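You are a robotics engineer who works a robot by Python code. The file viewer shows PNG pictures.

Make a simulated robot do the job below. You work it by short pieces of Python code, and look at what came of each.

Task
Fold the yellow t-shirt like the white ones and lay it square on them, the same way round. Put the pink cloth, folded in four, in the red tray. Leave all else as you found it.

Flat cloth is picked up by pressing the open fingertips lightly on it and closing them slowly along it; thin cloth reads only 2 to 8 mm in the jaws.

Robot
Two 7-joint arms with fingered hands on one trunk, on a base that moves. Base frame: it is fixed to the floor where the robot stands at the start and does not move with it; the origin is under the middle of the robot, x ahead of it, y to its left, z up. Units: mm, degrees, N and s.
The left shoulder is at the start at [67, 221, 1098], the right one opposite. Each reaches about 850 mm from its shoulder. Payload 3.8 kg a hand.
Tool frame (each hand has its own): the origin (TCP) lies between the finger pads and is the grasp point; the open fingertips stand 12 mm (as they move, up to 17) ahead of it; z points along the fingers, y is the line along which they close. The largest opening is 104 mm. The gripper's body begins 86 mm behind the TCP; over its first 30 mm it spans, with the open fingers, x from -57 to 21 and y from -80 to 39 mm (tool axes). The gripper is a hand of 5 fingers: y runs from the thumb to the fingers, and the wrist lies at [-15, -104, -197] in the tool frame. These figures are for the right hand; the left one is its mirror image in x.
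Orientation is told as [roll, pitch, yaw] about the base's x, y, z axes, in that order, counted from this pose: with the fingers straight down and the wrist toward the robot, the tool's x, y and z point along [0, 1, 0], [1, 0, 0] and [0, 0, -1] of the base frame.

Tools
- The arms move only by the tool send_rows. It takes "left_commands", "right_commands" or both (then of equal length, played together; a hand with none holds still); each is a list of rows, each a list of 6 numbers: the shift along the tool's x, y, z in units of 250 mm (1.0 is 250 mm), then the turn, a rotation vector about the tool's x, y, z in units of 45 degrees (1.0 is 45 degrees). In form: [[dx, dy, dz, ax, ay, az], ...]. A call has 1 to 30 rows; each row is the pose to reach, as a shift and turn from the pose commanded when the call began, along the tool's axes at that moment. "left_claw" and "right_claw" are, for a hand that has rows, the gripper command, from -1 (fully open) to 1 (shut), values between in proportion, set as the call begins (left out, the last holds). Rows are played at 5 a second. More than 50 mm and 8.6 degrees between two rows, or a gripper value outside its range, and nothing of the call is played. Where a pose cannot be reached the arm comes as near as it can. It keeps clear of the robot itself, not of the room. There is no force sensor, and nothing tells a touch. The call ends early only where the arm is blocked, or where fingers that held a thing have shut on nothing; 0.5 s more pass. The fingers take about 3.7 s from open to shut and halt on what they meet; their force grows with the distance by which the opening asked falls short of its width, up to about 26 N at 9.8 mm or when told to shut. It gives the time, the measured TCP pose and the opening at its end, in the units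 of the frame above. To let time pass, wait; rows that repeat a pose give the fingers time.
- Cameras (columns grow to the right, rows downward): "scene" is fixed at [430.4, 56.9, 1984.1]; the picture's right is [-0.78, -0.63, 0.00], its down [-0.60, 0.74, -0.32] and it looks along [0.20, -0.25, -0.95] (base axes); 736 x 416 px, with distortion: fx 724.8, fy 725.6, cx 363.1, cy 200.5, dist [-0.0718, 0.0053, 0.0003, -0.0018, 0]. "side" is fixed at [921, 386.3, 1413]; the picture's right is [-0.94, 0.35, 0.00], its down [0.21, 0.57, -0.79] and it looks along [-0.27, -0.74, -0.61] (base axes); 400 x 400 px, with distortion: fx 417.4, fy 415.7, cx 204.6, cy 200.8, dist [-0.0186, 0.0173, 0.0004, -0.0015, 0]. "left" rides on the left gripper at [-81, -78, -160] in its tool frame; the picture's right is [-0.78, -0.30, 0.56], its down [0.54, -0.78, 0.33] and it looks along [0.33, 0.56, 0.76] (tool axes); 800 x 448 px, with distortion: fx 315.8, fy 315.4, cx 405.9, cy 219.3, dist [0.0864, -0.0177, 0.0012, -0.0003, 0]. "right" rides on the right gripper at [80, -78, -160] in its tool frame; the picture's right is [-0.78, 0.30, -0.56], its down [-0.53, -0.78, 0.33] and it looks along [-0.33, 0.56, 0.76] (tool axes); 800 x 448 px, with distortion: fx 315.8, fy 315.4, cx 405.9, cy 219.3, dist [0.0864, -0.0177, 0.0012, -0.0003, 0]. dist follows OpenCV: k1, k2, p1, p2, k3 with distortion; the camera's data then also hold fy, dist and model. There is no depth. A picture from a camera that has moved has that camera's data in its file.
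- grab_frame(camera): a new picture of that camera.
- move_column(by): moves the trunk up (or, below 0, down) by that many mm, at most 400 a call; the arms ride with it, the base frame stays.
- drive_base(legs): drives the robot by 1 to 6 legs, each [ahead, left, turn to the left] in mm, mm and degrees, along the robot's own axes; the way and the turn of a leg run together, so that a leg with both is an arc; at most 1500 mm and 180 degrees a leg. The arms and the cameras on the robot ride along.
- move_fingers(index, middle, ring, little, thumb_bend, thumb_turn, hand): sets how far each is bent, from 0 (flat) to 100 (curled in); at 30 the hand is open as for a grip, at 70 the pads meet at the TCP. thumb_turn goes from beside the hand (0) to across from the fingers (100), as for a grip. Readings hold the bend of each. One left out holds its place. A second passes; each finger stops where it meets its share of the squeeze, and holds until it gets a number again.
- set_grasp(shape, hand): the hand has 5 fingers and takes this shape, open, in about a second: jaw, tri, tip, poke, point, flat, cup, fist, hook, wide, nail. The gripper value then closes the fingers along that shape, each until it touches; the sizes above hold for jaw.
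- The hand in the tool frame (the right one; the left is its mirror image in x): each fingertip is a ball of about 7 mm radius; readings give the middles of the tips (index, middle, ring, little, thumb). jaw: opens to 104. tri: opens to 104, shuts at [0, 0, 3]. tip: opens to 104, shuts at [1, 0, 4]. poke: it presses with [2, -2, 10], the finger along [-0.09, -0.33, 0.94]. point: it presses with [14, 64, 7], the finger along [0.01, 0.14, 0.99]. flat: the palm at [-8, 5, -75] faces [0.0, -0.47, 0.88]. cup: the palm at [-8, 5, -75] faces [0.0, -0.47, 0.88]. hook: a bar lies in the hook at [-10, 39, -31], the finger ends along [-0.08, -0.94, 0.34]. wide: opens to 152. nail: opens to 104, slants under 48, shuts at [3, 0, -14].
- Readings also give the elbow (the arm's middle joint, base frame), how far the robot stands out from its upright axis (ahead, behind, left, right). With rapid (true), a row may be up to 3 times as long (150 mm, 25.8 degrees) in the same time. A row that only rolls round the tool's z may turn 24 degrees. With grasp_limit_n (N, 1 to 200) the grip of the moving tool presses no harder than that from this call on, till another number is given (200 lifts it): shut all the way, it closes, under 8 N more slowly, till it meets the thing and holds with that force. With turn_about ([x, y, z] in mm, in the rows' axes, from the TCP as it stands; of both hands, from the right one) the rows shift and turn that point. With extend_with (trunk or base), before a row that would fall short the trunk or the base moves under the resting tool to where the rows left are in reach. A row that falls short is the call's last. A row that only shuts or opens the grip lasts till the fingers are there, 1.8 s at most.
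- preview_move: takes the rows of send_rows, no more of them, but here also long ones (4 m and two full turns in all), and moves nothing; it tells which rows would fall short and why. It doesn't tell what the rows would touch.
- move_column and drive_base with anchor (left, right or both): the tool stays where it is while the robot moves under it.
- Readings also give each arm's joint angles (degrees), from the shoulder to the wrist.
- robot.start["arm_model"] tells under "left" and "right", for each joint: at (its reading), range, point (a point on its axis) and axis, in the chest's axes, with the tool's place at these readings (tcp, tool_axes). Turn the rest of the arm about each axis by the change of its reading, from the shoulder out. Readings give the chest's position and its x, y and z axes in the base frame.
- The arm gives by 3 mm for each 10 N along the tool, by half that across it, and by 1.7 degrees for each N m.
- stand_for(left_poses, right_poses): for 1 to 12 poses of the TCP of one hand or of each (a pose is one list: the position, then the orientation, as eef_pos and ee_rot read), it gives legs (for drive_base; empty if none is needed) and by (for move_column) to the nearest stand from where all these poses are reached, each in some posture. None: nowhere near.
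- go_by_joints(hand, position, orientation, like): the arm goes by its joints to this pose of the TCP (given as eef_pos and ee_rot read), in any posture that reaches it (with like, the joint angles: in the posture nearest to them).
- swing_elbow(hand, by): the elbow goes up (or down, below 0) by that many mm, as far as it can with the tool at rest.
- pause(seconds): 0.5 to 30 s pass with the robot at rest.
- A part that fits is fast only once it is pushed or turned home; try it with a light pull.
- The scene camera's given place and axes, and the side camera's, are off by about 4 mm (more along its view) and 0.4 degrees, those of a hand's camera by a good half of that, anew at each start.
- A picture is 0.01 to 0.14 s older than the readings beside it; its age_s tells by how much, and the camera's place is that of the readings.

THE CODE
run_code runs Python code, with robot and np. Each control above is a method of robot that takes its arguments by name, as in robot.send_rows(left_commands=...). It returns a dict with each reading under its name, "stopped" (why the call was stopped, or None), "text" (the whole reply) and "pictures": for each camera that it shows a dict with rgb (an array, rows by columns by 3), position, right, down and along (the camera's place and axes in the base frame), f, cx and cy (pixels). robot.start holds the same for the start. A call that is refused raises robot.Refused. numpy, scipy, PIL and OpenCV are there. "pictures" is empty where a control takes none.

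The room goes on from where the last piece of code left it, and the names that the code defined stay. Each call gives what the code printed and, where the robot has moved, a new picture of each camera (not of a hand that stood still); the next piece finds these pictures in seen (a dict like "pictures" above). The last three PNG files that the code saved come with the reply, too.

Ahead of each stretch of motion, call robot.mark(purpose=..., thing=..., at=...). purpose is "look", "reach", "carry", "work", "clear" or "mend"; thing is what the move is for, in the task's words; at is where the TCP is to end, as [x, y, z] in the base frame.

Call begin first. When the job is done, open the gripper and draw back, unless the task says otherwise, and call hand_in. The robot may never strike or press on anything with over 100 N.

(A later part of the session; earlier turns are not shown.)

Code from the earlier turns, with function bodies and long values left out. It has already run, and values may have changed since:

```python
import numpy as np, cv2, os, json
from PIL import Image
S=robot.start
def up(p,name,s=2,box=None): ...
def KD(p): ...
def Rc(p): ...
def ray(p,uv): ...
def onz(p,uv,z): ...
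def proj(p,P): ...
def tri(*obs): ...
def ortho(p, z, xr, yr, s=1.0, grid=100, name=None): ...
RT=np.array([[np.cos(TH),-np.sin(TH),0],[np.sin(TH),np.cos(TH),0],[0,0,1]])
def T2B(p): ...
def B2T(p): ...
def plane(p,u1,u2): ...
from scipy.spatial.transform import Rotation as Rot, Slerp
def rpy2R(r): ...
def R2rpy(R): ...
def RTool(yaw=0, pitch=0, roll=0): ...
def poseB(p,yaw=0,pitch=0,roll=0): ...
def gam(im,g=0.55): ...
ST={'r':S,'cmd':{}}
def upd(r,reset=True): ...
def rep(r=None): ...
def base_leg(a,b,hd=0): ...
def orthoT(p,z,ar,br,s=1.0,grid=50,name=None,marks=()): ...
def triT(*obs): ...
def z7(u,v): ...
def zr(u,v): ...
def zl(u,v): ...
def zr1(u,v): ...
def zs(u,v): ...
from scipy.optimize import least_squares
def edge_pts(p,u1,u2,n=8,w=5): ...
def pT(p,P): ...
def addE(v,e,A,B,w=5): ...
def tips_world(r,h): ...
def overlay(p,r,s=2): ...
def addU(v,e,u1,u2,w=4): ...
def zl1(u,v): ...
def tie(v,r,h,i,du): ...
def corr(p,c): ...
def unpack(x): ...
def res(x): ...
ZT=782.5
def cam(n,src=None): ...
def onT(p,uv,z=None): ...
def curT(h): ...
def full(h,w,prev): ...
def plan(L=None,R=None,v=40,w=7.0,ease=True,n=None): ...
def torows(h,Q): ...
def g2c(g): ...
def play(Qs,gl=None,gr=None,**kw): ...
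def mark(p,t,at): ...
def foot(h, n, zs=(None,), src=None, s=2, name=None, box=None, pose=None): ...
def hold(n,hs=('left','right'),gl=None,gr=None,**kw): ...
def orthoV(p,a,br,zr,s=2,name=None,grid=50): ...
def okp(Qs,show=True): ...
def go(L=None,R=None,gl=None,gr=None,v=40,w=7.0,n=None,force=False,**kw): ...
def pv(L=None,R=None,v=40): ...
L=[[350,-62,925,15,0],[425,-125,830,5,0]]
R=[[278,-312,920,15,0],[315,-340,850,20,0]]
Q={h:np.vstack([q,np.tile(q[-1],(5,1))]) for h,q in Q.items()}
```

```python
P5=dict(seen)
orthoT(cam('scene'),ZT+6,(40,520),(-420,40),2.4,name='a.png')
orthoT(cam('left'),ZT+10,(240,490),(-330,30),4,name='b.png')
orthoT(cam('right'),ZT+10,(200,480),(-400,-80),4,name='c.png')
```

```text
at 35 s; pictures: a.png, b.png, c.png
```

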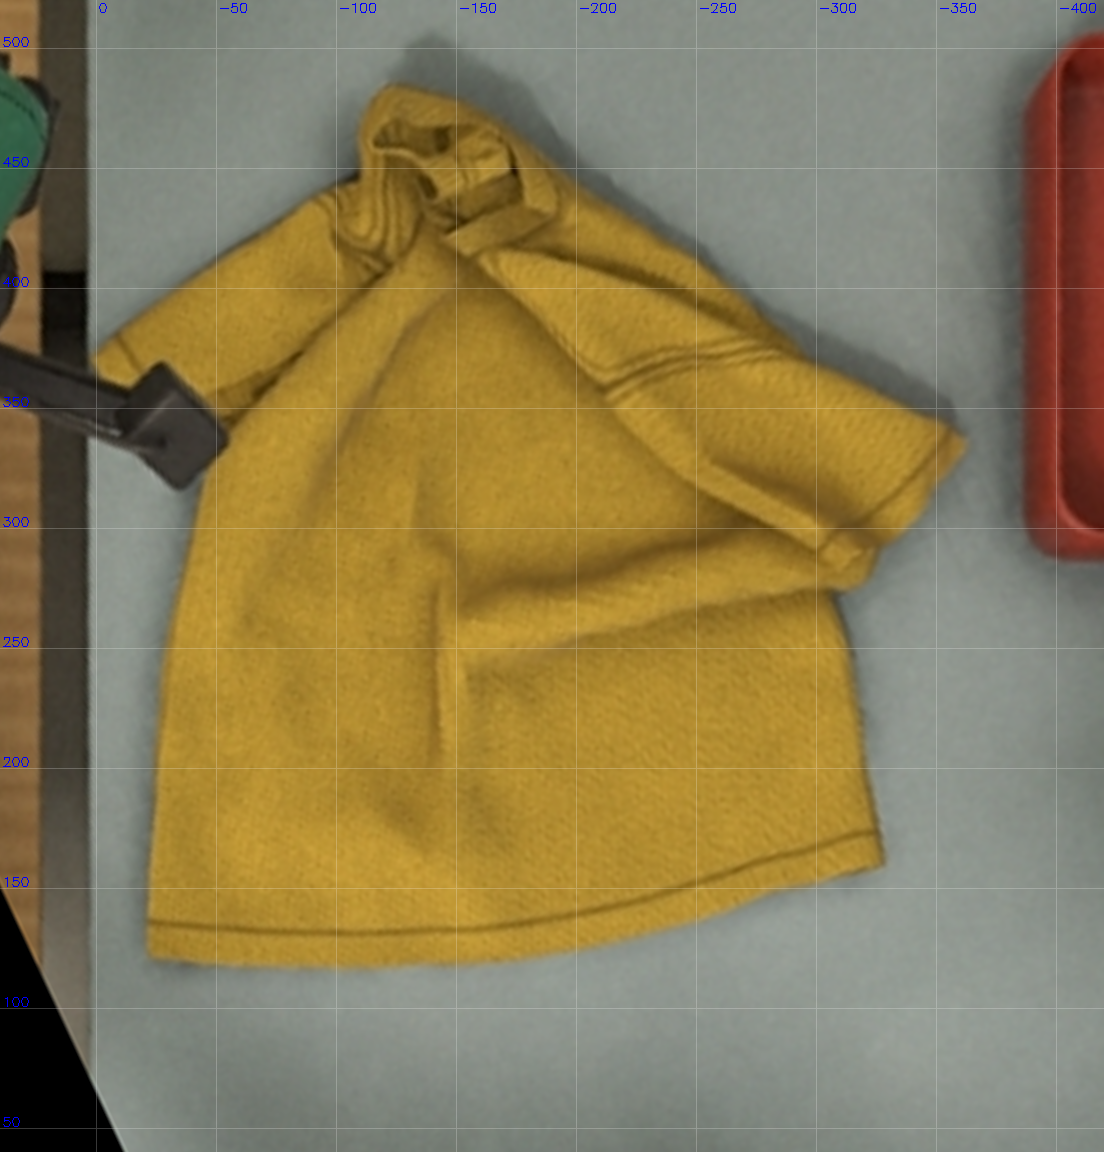

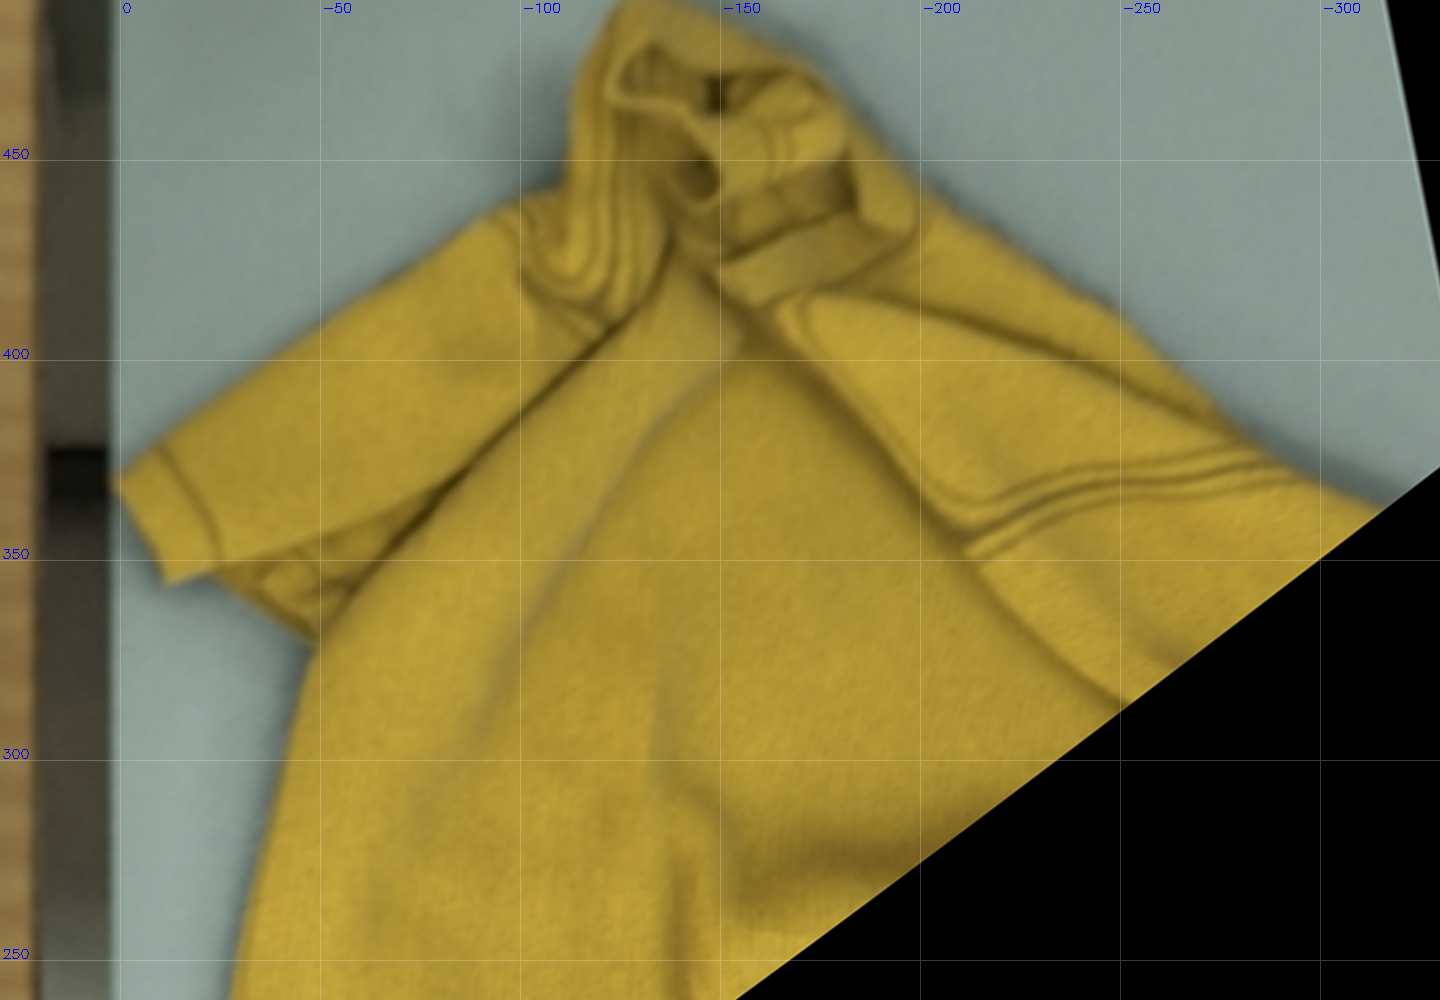

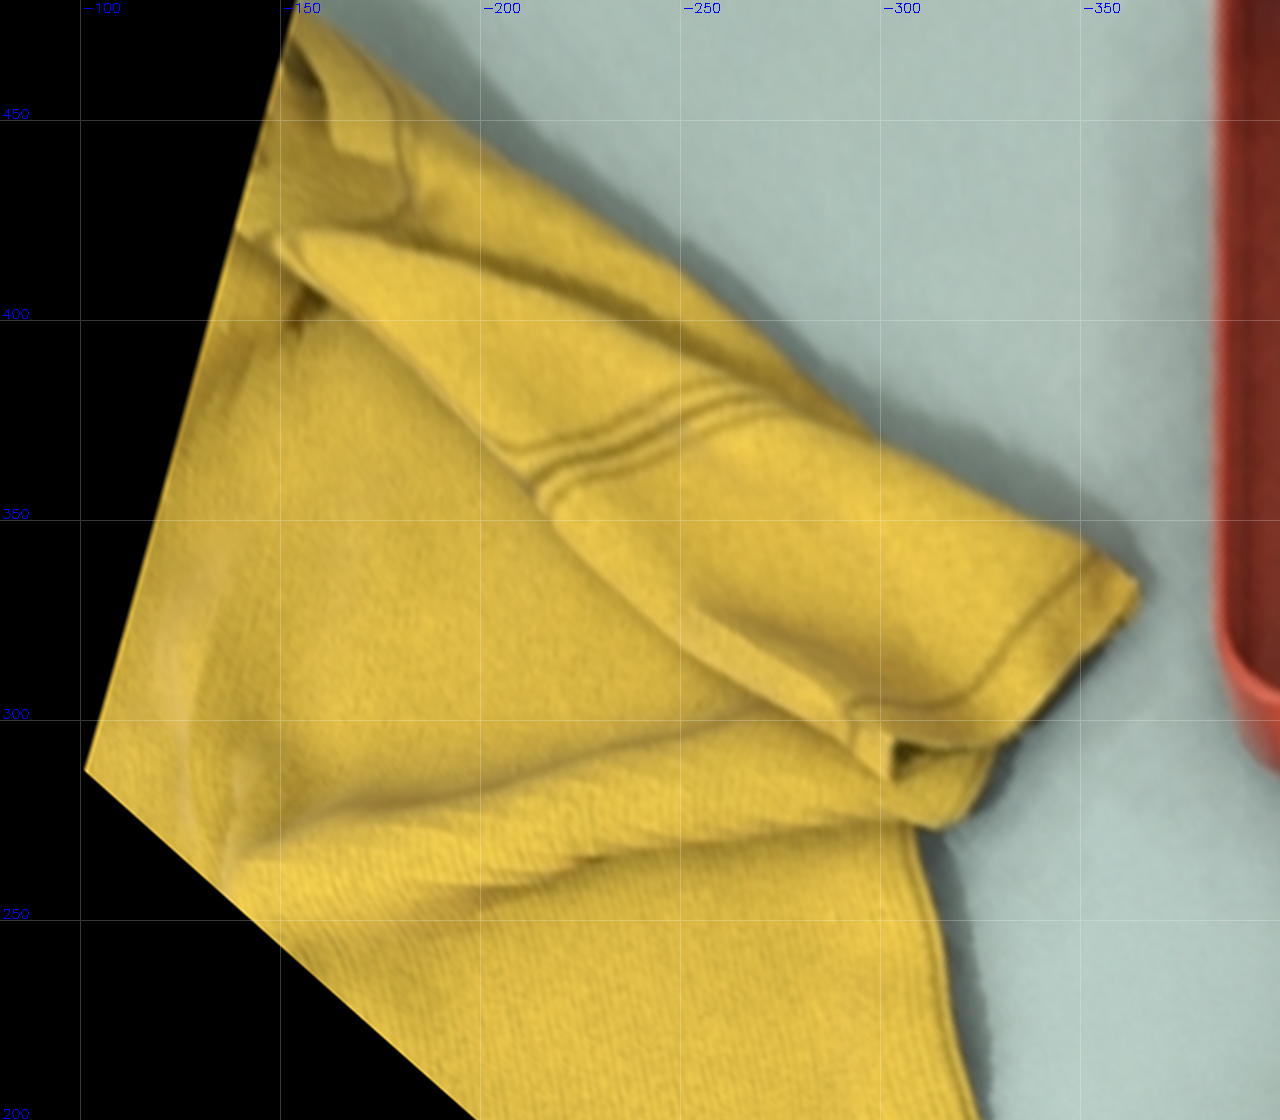

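```python
AM=S['arm_model']
def fk(h,q,r=None):
    r=r or ST['r']; m=AM[h]; T=np.eye(4); pts=[]
    for i in range(7):
        p=np.array(m['point'][i]); ax=np.array(m['axis'][i]); pts.append((T@np.append(p,1))[:3])
        Ri=Rot.from_rotvec(ax/np.linalg.norm(ax)*np.radians(q[i]-m['at'][i])).as_matrix(); Ti=np.eye(4); Ti[:3,:3]=Ri; Ti[:3,3]=p-Ri@p; T=T@Ti
    C=np.array(r['chest axes']).T; c=np.array(r['chest position'])
    tcp=(T@np.append(m['tcp'],1))[:3]; Rr=T[:3,:3]@np.array(m['tool_axes']).T
    return C@tcp+c, C@Rr, [C@p+c for p in pts]
def ik(h,pose,like,r=None,wl=0.02):
    p=T2B(pose[:3]); Rt=RTool(*pose[3:6]); rg=np.array(AM[h]['range'])
    def f(q):
        a,b,_=fk(h,q,r); return np.concatenate([a-p,Rot.from_matrix(Rt.T@b).as_rotvec(degrees=True)*3,(q-like)*wl])
    s=least_squares(f,np.clip(like,rg[:,0]+2,rg[:,1]-2),bounds=(rg[:,0]+1,rg[:,1]-1)); return s.x,np.linalg.norm(s.fun[:6])
q0=np.array(ST['r']['right_joint angles']); print(B2T(fk('right',q0)[0]).round(0),B2T(fk('right',q0)[2][3]).round(0))
for like in ([70,45,-55,125,45,-85,50],[90,45,-75,120,60,-80,60]):
    q1,e=ik('right',[191,-304,880,10,0,0],np.array(like,float)); print(q1.round(0),round(e,1))
    for t in np.linspace(0,1,7):
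        p,Rr,pts=fk('right',q0+(q1-q0)*t); print('  ',B2T(p).round(0),R2rpy(RT.T@Rr).round(0),B2T(pts[3]).round(0))
```

```text
[ 200. -500. 1020.] [-158. -731. 1159.]
[ 69.  40. -59. 121.  40. -90.  56.] 0.0
   [ 200. -500. 1020.] [ 0. -0. 10.] [-158. -731. 1159.]
   [ 186. -591.  988.] [ 0.  1. -4.] [-203. -747. 1125.]
   [ 171. -622.  937.] [  4.   4. -13.] [-222. -750. 1071.]
   [ 173. -590.  887.] [  8.   8. -15.] [-207. -737. 1014.]
   [ 187. -508.  860.] [ 10.   9. -10.] [-163. -711.  972.]
   [ 197. -403.  862.] [ 8.  6. -1.] [ -99. -673.  958.]
   [ 191. -304.  880.] [ 0.  0. 10.] [ -34. -625.  979.]
[ 88.  45. -79. 121.  49. -80.  66.] 0.0
   [ 200. -500. 1020.] [ 0. -0. 10.] [-158. -731. 1159.]
   [ 188. -583.  991.] [ 2.  1. -5.] [-202. -746. 1130.]
   [ 179. -603.  944.] [  8.   4. -13.] [-217. -750. 1080.]
   [ 185. -559.  901.] [ 13.   7. -14.] [-197. -740. 1029.]
   [ 197. -470.  880.] [16.  8. -8.] [-146. -717. 1000.]
   [ 199. -373.  879.] [12.  5.  1.] [ -81. -684. 1005.]
   [ 191. -304.  880.] [ 0.  0. 10.] [ -23. -644. 1047.]
at 35 s; pictures: none, as the robot has not moved
```

```python
pz=poseB([191,-304,885],10)
mark('reach','yellow t-shirt',[191,-304,792])
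r=robot.go_by_joints(hand='right',position=pz[:3],orientation=pz[3:],like=[88,45,-79,121,49,-80,66]); upd(r); rep()
go([[200,-25,900,-8],[157,-42,835,-5,0,0]],[[191,-304,860,10,0,0],[191,-304,835,10,0,0]],gl=40,gr=40,v=45); rep()
```

```text
t 40.4 stopped None base T [-315. -235.] 0.0 chest [-283. -237. 1105.] trunk [-181.0, 275.0]
  left [ 329.7   40.3 1000.1] ypr [-14.8  -0.3   0. ] gap 45.6 elbow [ -66.  212. 1144.] q [116, 57, -94, 86, 88, -63, 16]
  right [ 191.3 -304.1  885.2] ypr [ 9.4 -0.1  0.2] gap 46.0 elbow [ -31. -596. 1245.] q [-39, 148, 47, 121, 66, -48, 89]
t 42.8 stopped None base T [-315. -235.] 0.0 chest [-283. -237. 1105.] trunk [-181.0, 276.0]
  left [156.  -41.3 835.8] ypr [-5.1  0.   0. ] gap 38.4 elbow [-126.  253. 1094.] q [104, 72, -105, 133, 47, -62, 68]
  right [ 191.1 -306.   834. ] ypr [10.4  0.5 -0. ] gap 39.5 elbow [ -11. -609. 1190.] q [-53, 144, 52, 120, 55, -52, 89]
at 43 s; pictures: scene, right, left, side
```

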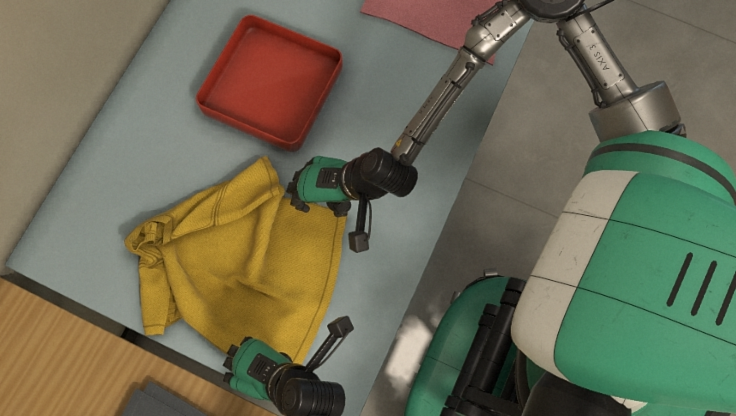

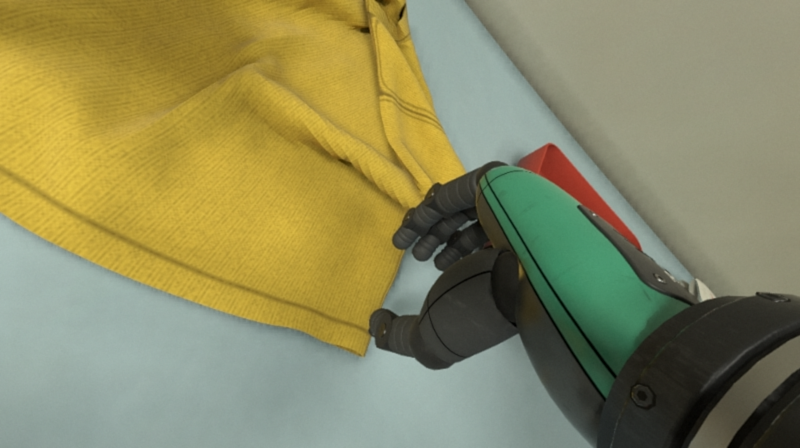

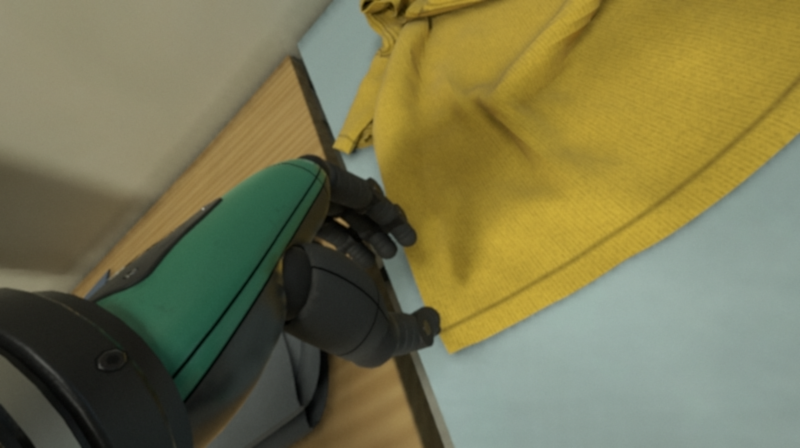

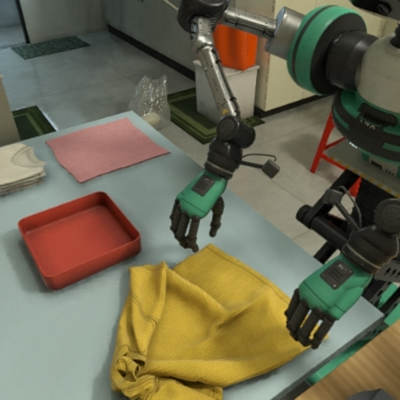

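```python
print(r['text'][-900:])
LH=[[157,-42,792,-5,0,0],[190,-42,870,-3,0],[300,-38,1080,0,-20],[440,-32,1240,0,-40]]
RH=[[191,-304,792,10,0,0],[215,-305,870,8,0],[310,-303,1080,4,-20],[440,-298,1240,0,-40]]
pv(LH,RH)
LD=[[440,-32,1190,0,-38],[290,-32,1010,0,-20],[150,-32,880,0,-5],[55,-32,797,0,0]]
RD=[[x[0],-298]+x[2:] for x in LD]
pv(LH+LD,RH+RD)
```

```text
d: [53.0, 52.0, 53.0, 53.0, 52.0, 100.0]
left_fingertips: [[-5.4, 29.6, 3.4], [10.8, 30.3, 3.8], [27.0, 30.0, 1.0], [43.3, 32.1, -12.7], [0.1, -31.1, 3.1]]
left_joint angles: [116.5, 56.9, -94.5, 85.6, 88.0, -62.7, 15.8]
left_elbow: [335.9, 249.0, 1144.0]
right_eef_pos: [710.2, -189.8, 885.2]
right_ee_rot: [0.2, -0.1, 23.4]
right_finger_gap: 46.0
right_shape: jaw
right_bend: [52.0, 53.0, 53.0, 52.0, 51.0, 100.0]
right_fingertips: [[6.4, 30.6, 3.8], [-10.9, 30.4, 4.0], [-27.2, 29.4, 0.0], [-42.6, 32.9, -12.1], [0.9, -30.5, 2.8]]
right_joint angles: [-39.4, 147.7, 46.6, 121.4, 66.0, -48.0, 89.0]
right_elbow: [565.0, -527.1, 1244.9]
trunk travel left (down, up): [-181.0, 275.0]
robot x, y, heading: [202.6, -244.9, 14.0]
stands out: [710.0, 380.0, 520.0, 430.0]
chest position: [233.3, -239.3, 1105.3]
chest axes: [[0.9511, 0.2367, -0.1983], [-0.2415, 0.9704, -0.0001], [0.1924, 0.048, 0.9801]]
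right hand would fall short: row 13, 14, 15, 16 (row 13: joint 2 at its end (1 is at the shoulder); short by 36.0 mm and 4.0 degrees; another posture of the arm reaches the last pose; with extend_with the robot looks for a place from which the rows are in reach)
preview BAD
left hand would fall short: row 29, 30 (row 29: joint 4 at its end (1 is at the shoulder); short by 22.0 mm and 1.0 degrees; the last pose is in reach with the trunk moved by 50.0 mm; with extend_with the robot looks for a place from which the rows are in reach)
right hand would fall short: row 12, 13, 14, 15, 16, 17, 18, 19, 20 (row 12: joint 2 at its end (1 is at the shoulder); short by 43.0 mm and 4.0 degrees; another posture of the arm reaches the last pose; with extend_with the robot looks for a place from which the rows are in reach)
preview BAD
at 43 s; pictures: scene, side
```

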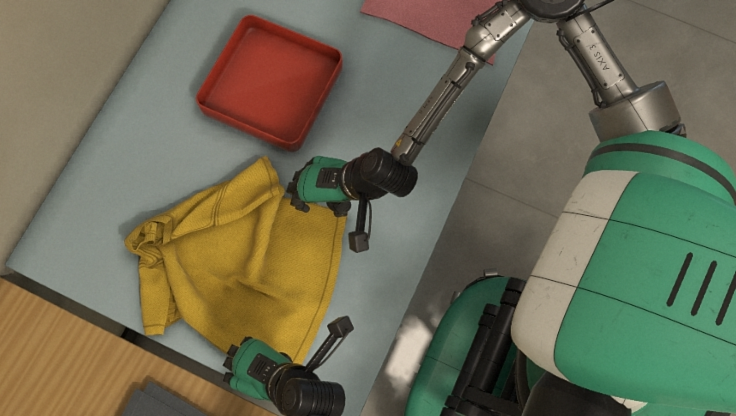

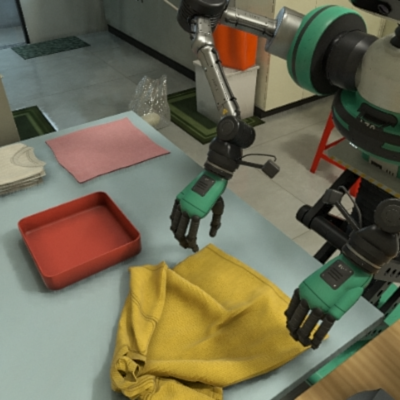

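```python
mark('mend','right arm posture for the yellow t-shirt',[160,-600,940])
go(None,[[185,-400,890,5],[160,-600,940,0]],v=48); rep()
r=robot.swing_elbow(hand='right',by=-170); upd(r); rep()
pv(None,[[185,-400,890,5],[191,-304,835,10]])
```

```text
t 44.8 stopped None base T [-315. -235.] 0.0 chest [-283. -237. 1105.] trunk [-181.0, 276.0]
  left [156.  -41.2 836. ] ypr [-5.1  0.   0. ] gap 38.4 elbow [-126.  253. 1094.] q [104, 72, -105, 133, 47, -62, 68]
  right [ 161.9 -601.7  940.6] ypr [ 0.5  0.2 -0.1] gap 39.5 elbow [-236. -750. 1071.] q [-20, 83, 42, 124, 72, -70, 31]
t 46.8 stopped None base T [-315. -235.] 0.0 chest [-283. -237. 1106.] trunk [-181.0, 276.0]
  left [156.4 -41.  835.9] ypr [-5.1  0.1  0. ] gap 38.4 elbow [-125.  252. 1098.] q [106, 72, -107, 133, 47, -62, 68]
  right [ 162.2 -601.6  941.1] ypr [ 0.5  0.1 -0.3] gap 39.5 elbow [-166. -661.  902.] q [26, 42, 17, 124, 47, -103, 11]
preview ok
at 47 s; pictures: scene, right, side
```

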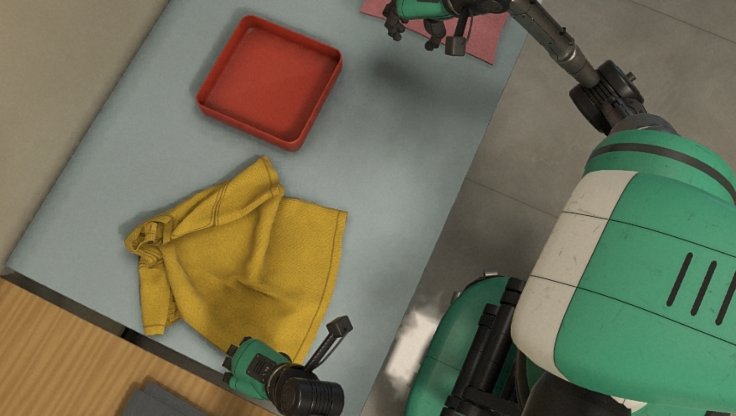

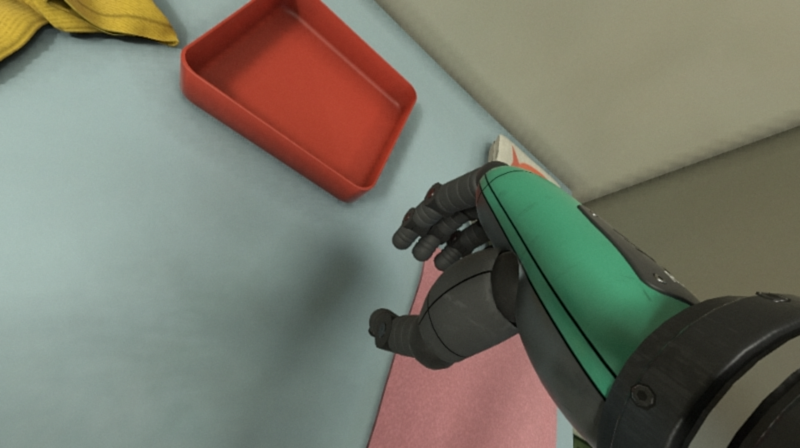

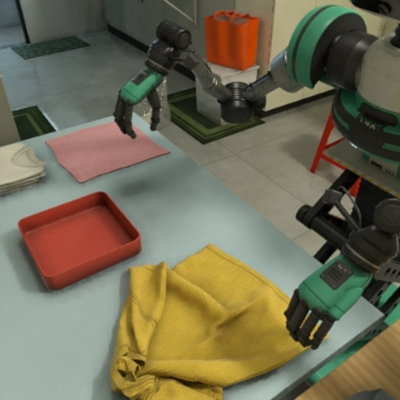

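```python
mark('reach','yellow t-shirt',[191,-304,792])
go(None,[[185,-400,890,5],[191,-304,830,10]],v=48); rep()
pr=robot.grab_frame(camera='right')['pictures']; pl=robot.grab_frame(camera='left')['pictures']
a=foot('left','left',(795,),src=pl,s=3,box=(350,180,600,400)); b=foot('right','right',(795,),src=pr,s=3,box=(230,180,480,400))
Image.fromarray(np.hstack([a,b])).save('a.png')
print(onT(cam('left',pl),(449,353),ZT+2))
LD=[[440,-32,1190,0,-38],[290,-32,1010,0,-20],[150,-32,880,-10,-5],[60,-32,797,-25,0]]
RD=[[440,-298,1190,0,-38],[290,-298,1010,0,-20],[150,-298,880,10,-5],[60,-298,797,25,0]]
pv(LH+LD,RH+RD)
```

```text
t 48.8 stopped None base T [-315. -235.] 0.0 chest [-284. -237. 1105.] trunk [-181.0, 276.0]
  left [156.2 -41.2 835.9] ypr [-5.1  0.1  0.1] gap 38.4 elbow [-125.  252. 1098.] q [106, 72, -107, 133, 47, -62, 68]
  right [ 191.7 -303.9  830.3] ypr [ 9.8  0.1 -0.4] gap 39.5 elbow [ -91. -559.  869.] q [40, 24, -38, 120, 18, -94, 36]
[122. -22. 784.]
left hand would fall short: row 30 (row 30: joint 4 at its end (1 is at the shoulder); short by 35.0 mm and 5.0 degrees; the last pose is in reach with the trunk moved by 50.0 mm; with extend_with the robot looks for a place from which the rows are in reach)
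preview BAD
at 49 s; pictures: scene, right, side, a.png
```

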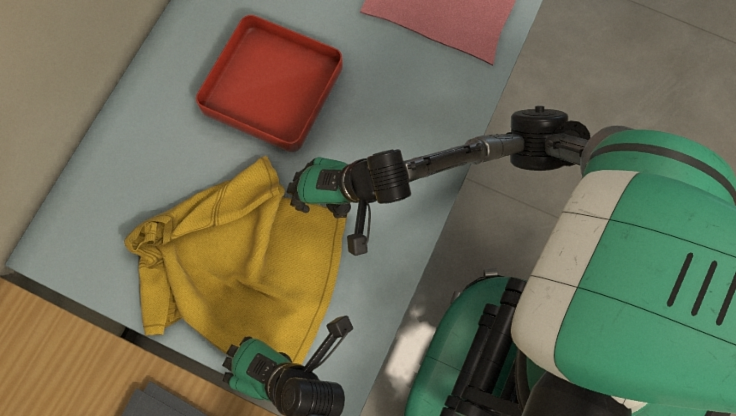

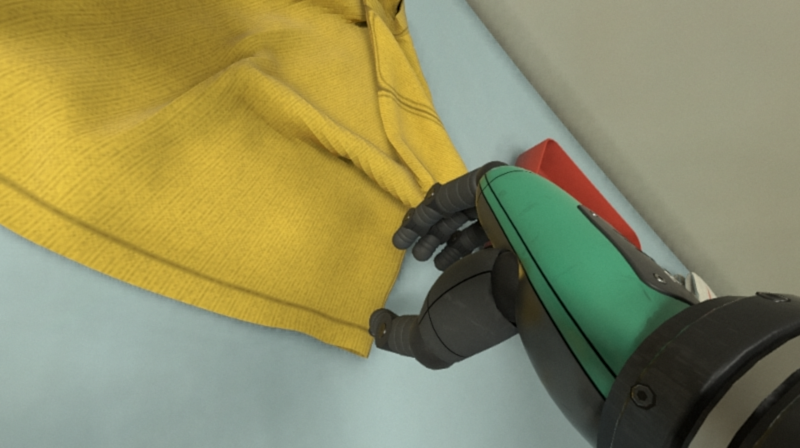

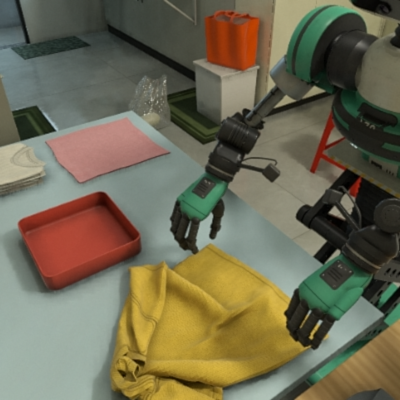

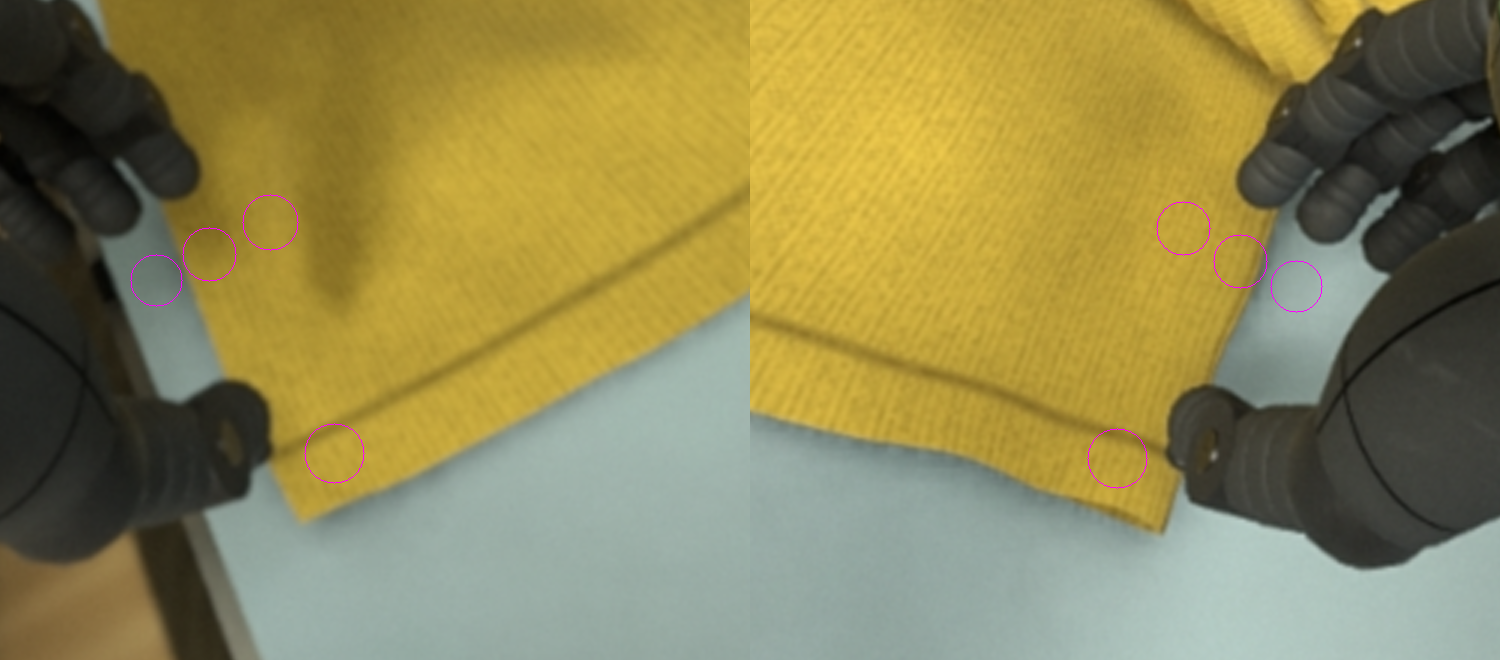

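```python
r=robot.move_column(by=100,anchor='both'); upd(r); rep(); print(r['chest axes'])
pv(LH+LD,RH+RD)
```

```text
t 51.0 stopped None base T [-315. -235.] 0.0 chest [-316. -237. 1206.] trunk [-281.0, 176.0]
  left [156.6 -40.8 835.1] ypr [-5.   0.2 -0. ] gap 38.4 elbow [-113.  227. 1177.] q [90, 61, -115, 118, 33, -50, 78]
  right [ 191.9 -303.9  829.3] ypr [ 9.8  0.2 -0.3] gap 39.5 elbow [-142. -559.  964.] q [30, 24, -43, 105, 13, -76, 37]
[[0.9669, 0.2406, -0.0853], [-0.2415, 0.9704, -0.0001], [0.0827, 0.0207, 0.9964]]
preview ok
at 51 s; pictures: scene, side
```

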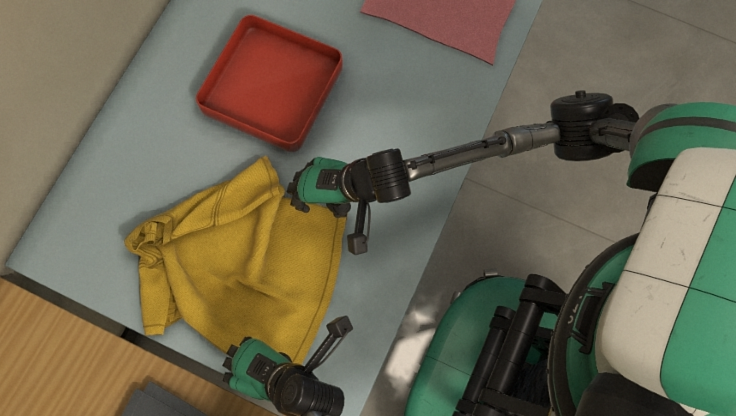

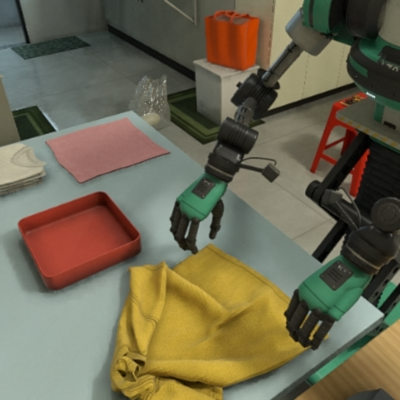

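```python
def tipsum():
    r=ST['r']
    for h in ('left','right'):
        t=np.array(r[h+'_fingertips']); print('  ',h,'idx-thumb',np.linalg.norm(t[0]-t[4]).round(1),'mid-thumb',np.linalg.norm(t[1]-t[4]).round(1),'dz',(B2T(r[h+'_eef_pos'])[2]-curT(h)[2]).round(1),r[h+'_bend'])
go([[156,-42,805,-5,0,0],[156,-42,792.5]],[[190,-304,805,10,0,0],[190,-304,791.5]],v=[25,10]); rep(); tipsum()
```

```text
t 52.1 stopped None base T [-315. -235.] 0.0 chest [-317. -237. 1207.] trunk [-281.0, 176.0]
  left [156.  -42.7 795. ] ypr [-5.  0.  0.] gap 38.8 elbow [-105.  218. 1157.] q [84, 58, -115, 113, 27, -48, 82]
  right [ 190.  -304.3  793.3] ypr [ 9.8 -0.3  0.3] gap 39.5 elbow [-153. -559.  957.] q [27, 24, -44, 101, 11, -70, 38]
   left idx-thumb 55.1 mid-thumb 57.3 dz 2.5 [55.0, 55.0, 54.0, 54.0, 56.0, 100.0]
   right idx-thumb 55.6 mid-thumb 56.5 dz 1.8 [55.0, 55.0, 55.0, 54.0, 55.0, 100.0]
at 52 s; pictures: scene, right, left, side
```

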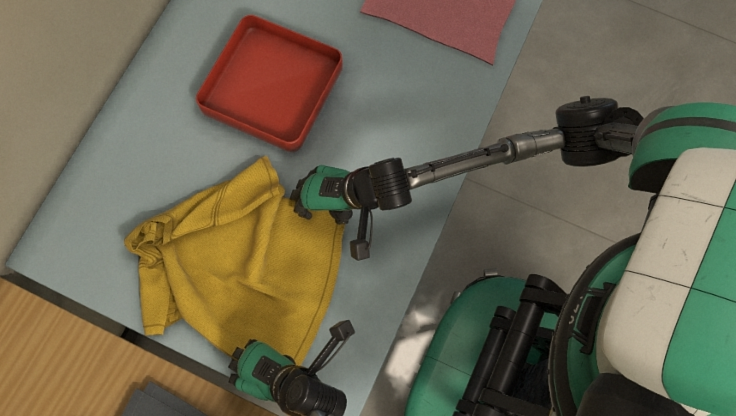

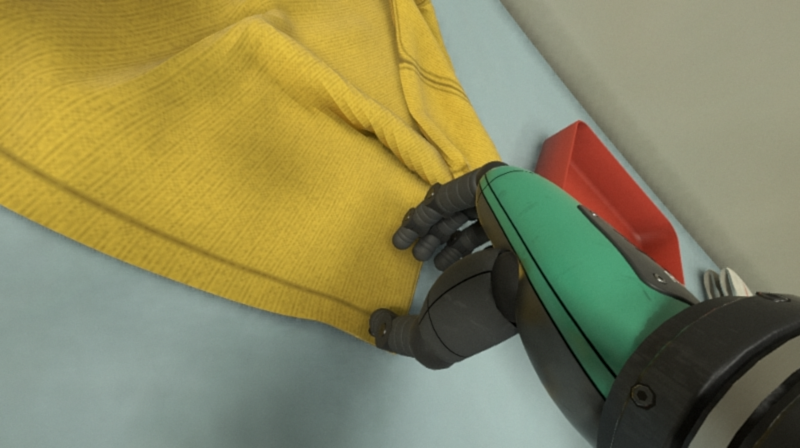

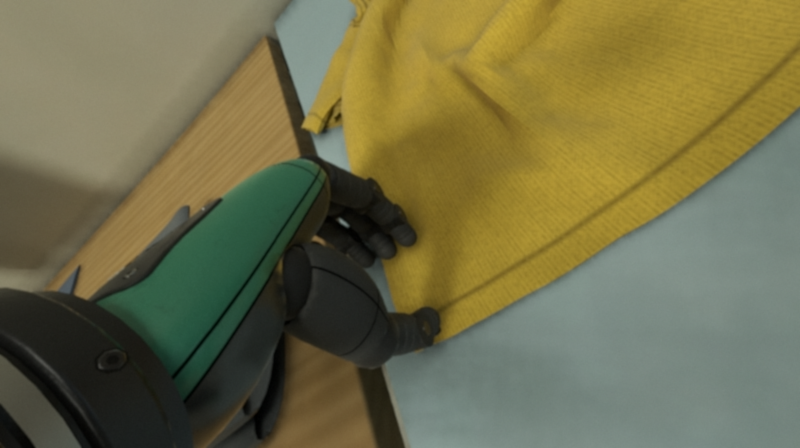

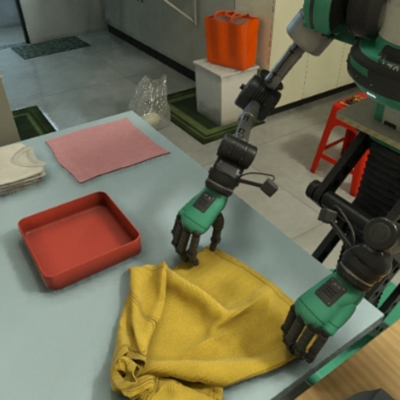

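```python
hold(8,gl=0,gr=0); tipsum()
mark('work','yellow t-shirt',[440,-32,1240])
go([[160,-42,815],[190,-42,870,-3,0]],[[193,-304,815],[215,-305,870,8,0]],v=[15,30]); rep(); tipsum()
```

```text
left idx-thumb 15.3 mid-thumb 15.5 dz 3.6 [66.0, 70.0, 72.0, 72.0, 70.0, 100.0]
   right idx-thumb 16.3 mid-thumb 16.6 dz 2.2 [69.0, 71.0, 72.0, 72.0, 70.0, 100.0]
t 57.4 stopped None base T [-315. -235.] 0.0 chest [-317. -237. 1209.] trunk [-281.0, 176.0]
  left [190.3 -42.4 871.6] ypr [-3.   0.1 -0.1] gap 0.0 elbow [-103.  220. 1189.] q [93, 59, -111, 114, 41, -52, 73]
  right [ 215.6 -305.6  870.9] ypr [8.  0.2 0.1] gap 0.0 elbow [-119. -549.  976.] q [35, 22, -40, 103, 16, -80, 36]
   left idx-thumb 14.4 mid-thumb 13.6 dz 1.6 [67.0, 70.0, 72.0, 72.0, 70.0, 100.0]
   right idx-thumb 16.3 mid-thumb 16.6 dz 0.9 [69.0, 71.0, 72.0, 72.0, 70.0, 100.0]
at 58 s; pictures: scene, right, left, side
```

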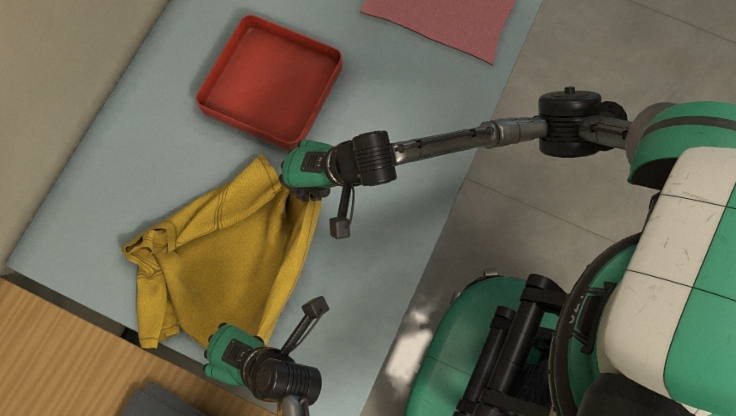

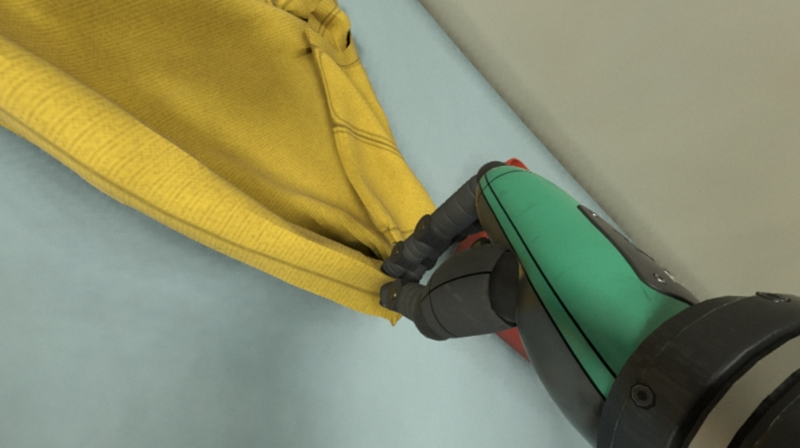

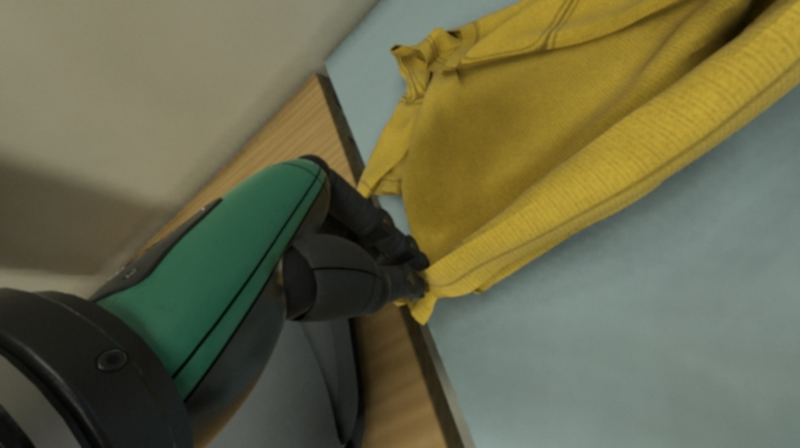

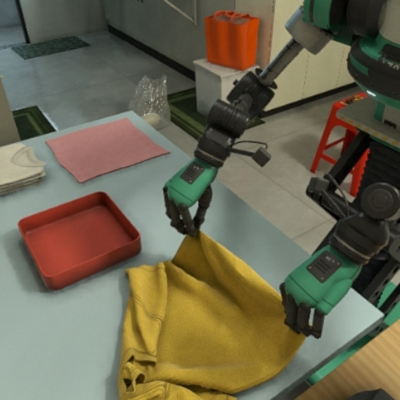

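```python
go([[290,-38,1080,0,-15],[420,-32,1260,0,-35]],[[300,-304,1080,4,-15],[420,-300,1260,0,-35]],v=42); rep(); tipsum()
```

```text
t 60.7 stopped None base T [-315. -235.] 0.0 chest [-317. -237. 1210.] trunk [-281.0, 176.0]
  left [ 419.7  -33.3 1260.4] ypr [ -0.3 -34.8   0.1] gap 0.0 elbow [ -51.  152. 1289.] q [115, 41, -95, 77, 52, -47, 53]
  right [ 419.4 -300.7 1261.1] ypr [  0.1 -34.8   0.2] gap 0.0 elbow [  13. -488. 1175.] q [84, 10, -41, 70, 13, -70, 36]
   left idx-thumb 13.2 mid-thumb 14.4 dz 0.4 [67.0, 70.0, 72.0, 72.0, 70.0, 100.0]
   right idx-thumb 16.3 mid-thumb 17.4 dz 1.1 [68.0, 70.0, 72.0, 72.0, 70.0, 100.0]
at 61 s; pictures: scene, right, left, side
```

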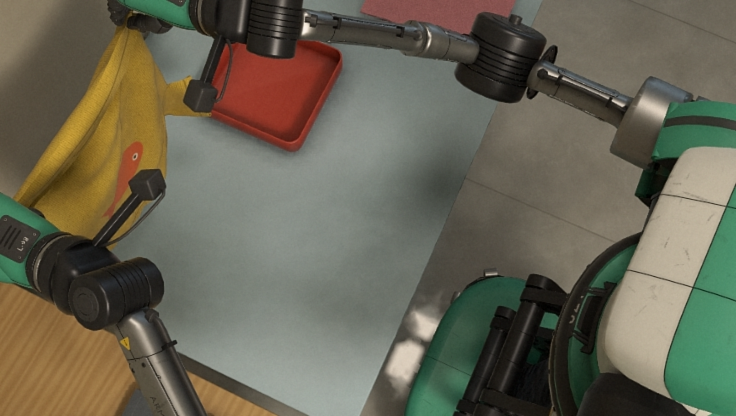

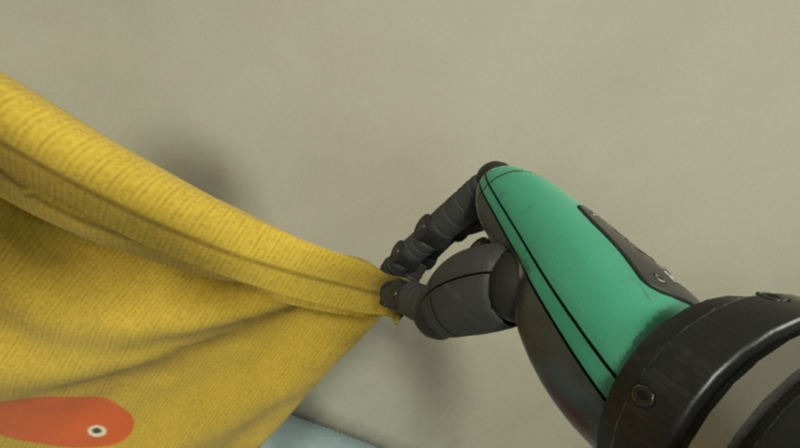

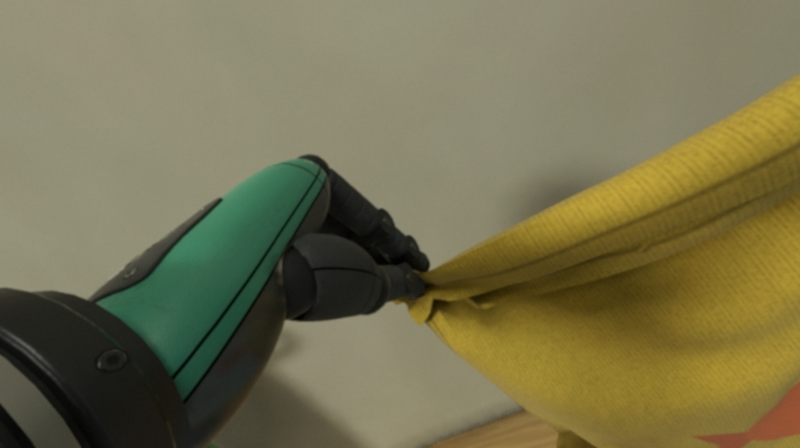

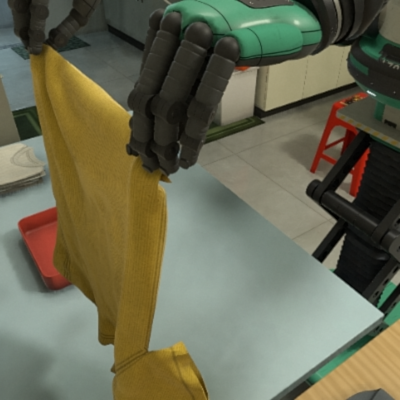

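```python
P6=dict(seen)
up(seen['side'],'a.png',3,(0,0,260,400))
up(seen['scene'],'b.png',4,(0,0,260,300))
up(seen['right'],'c.png',3,(0,40,430,448))
```

```text
at 61 s; pictures: a.png, b.png, c.png
```

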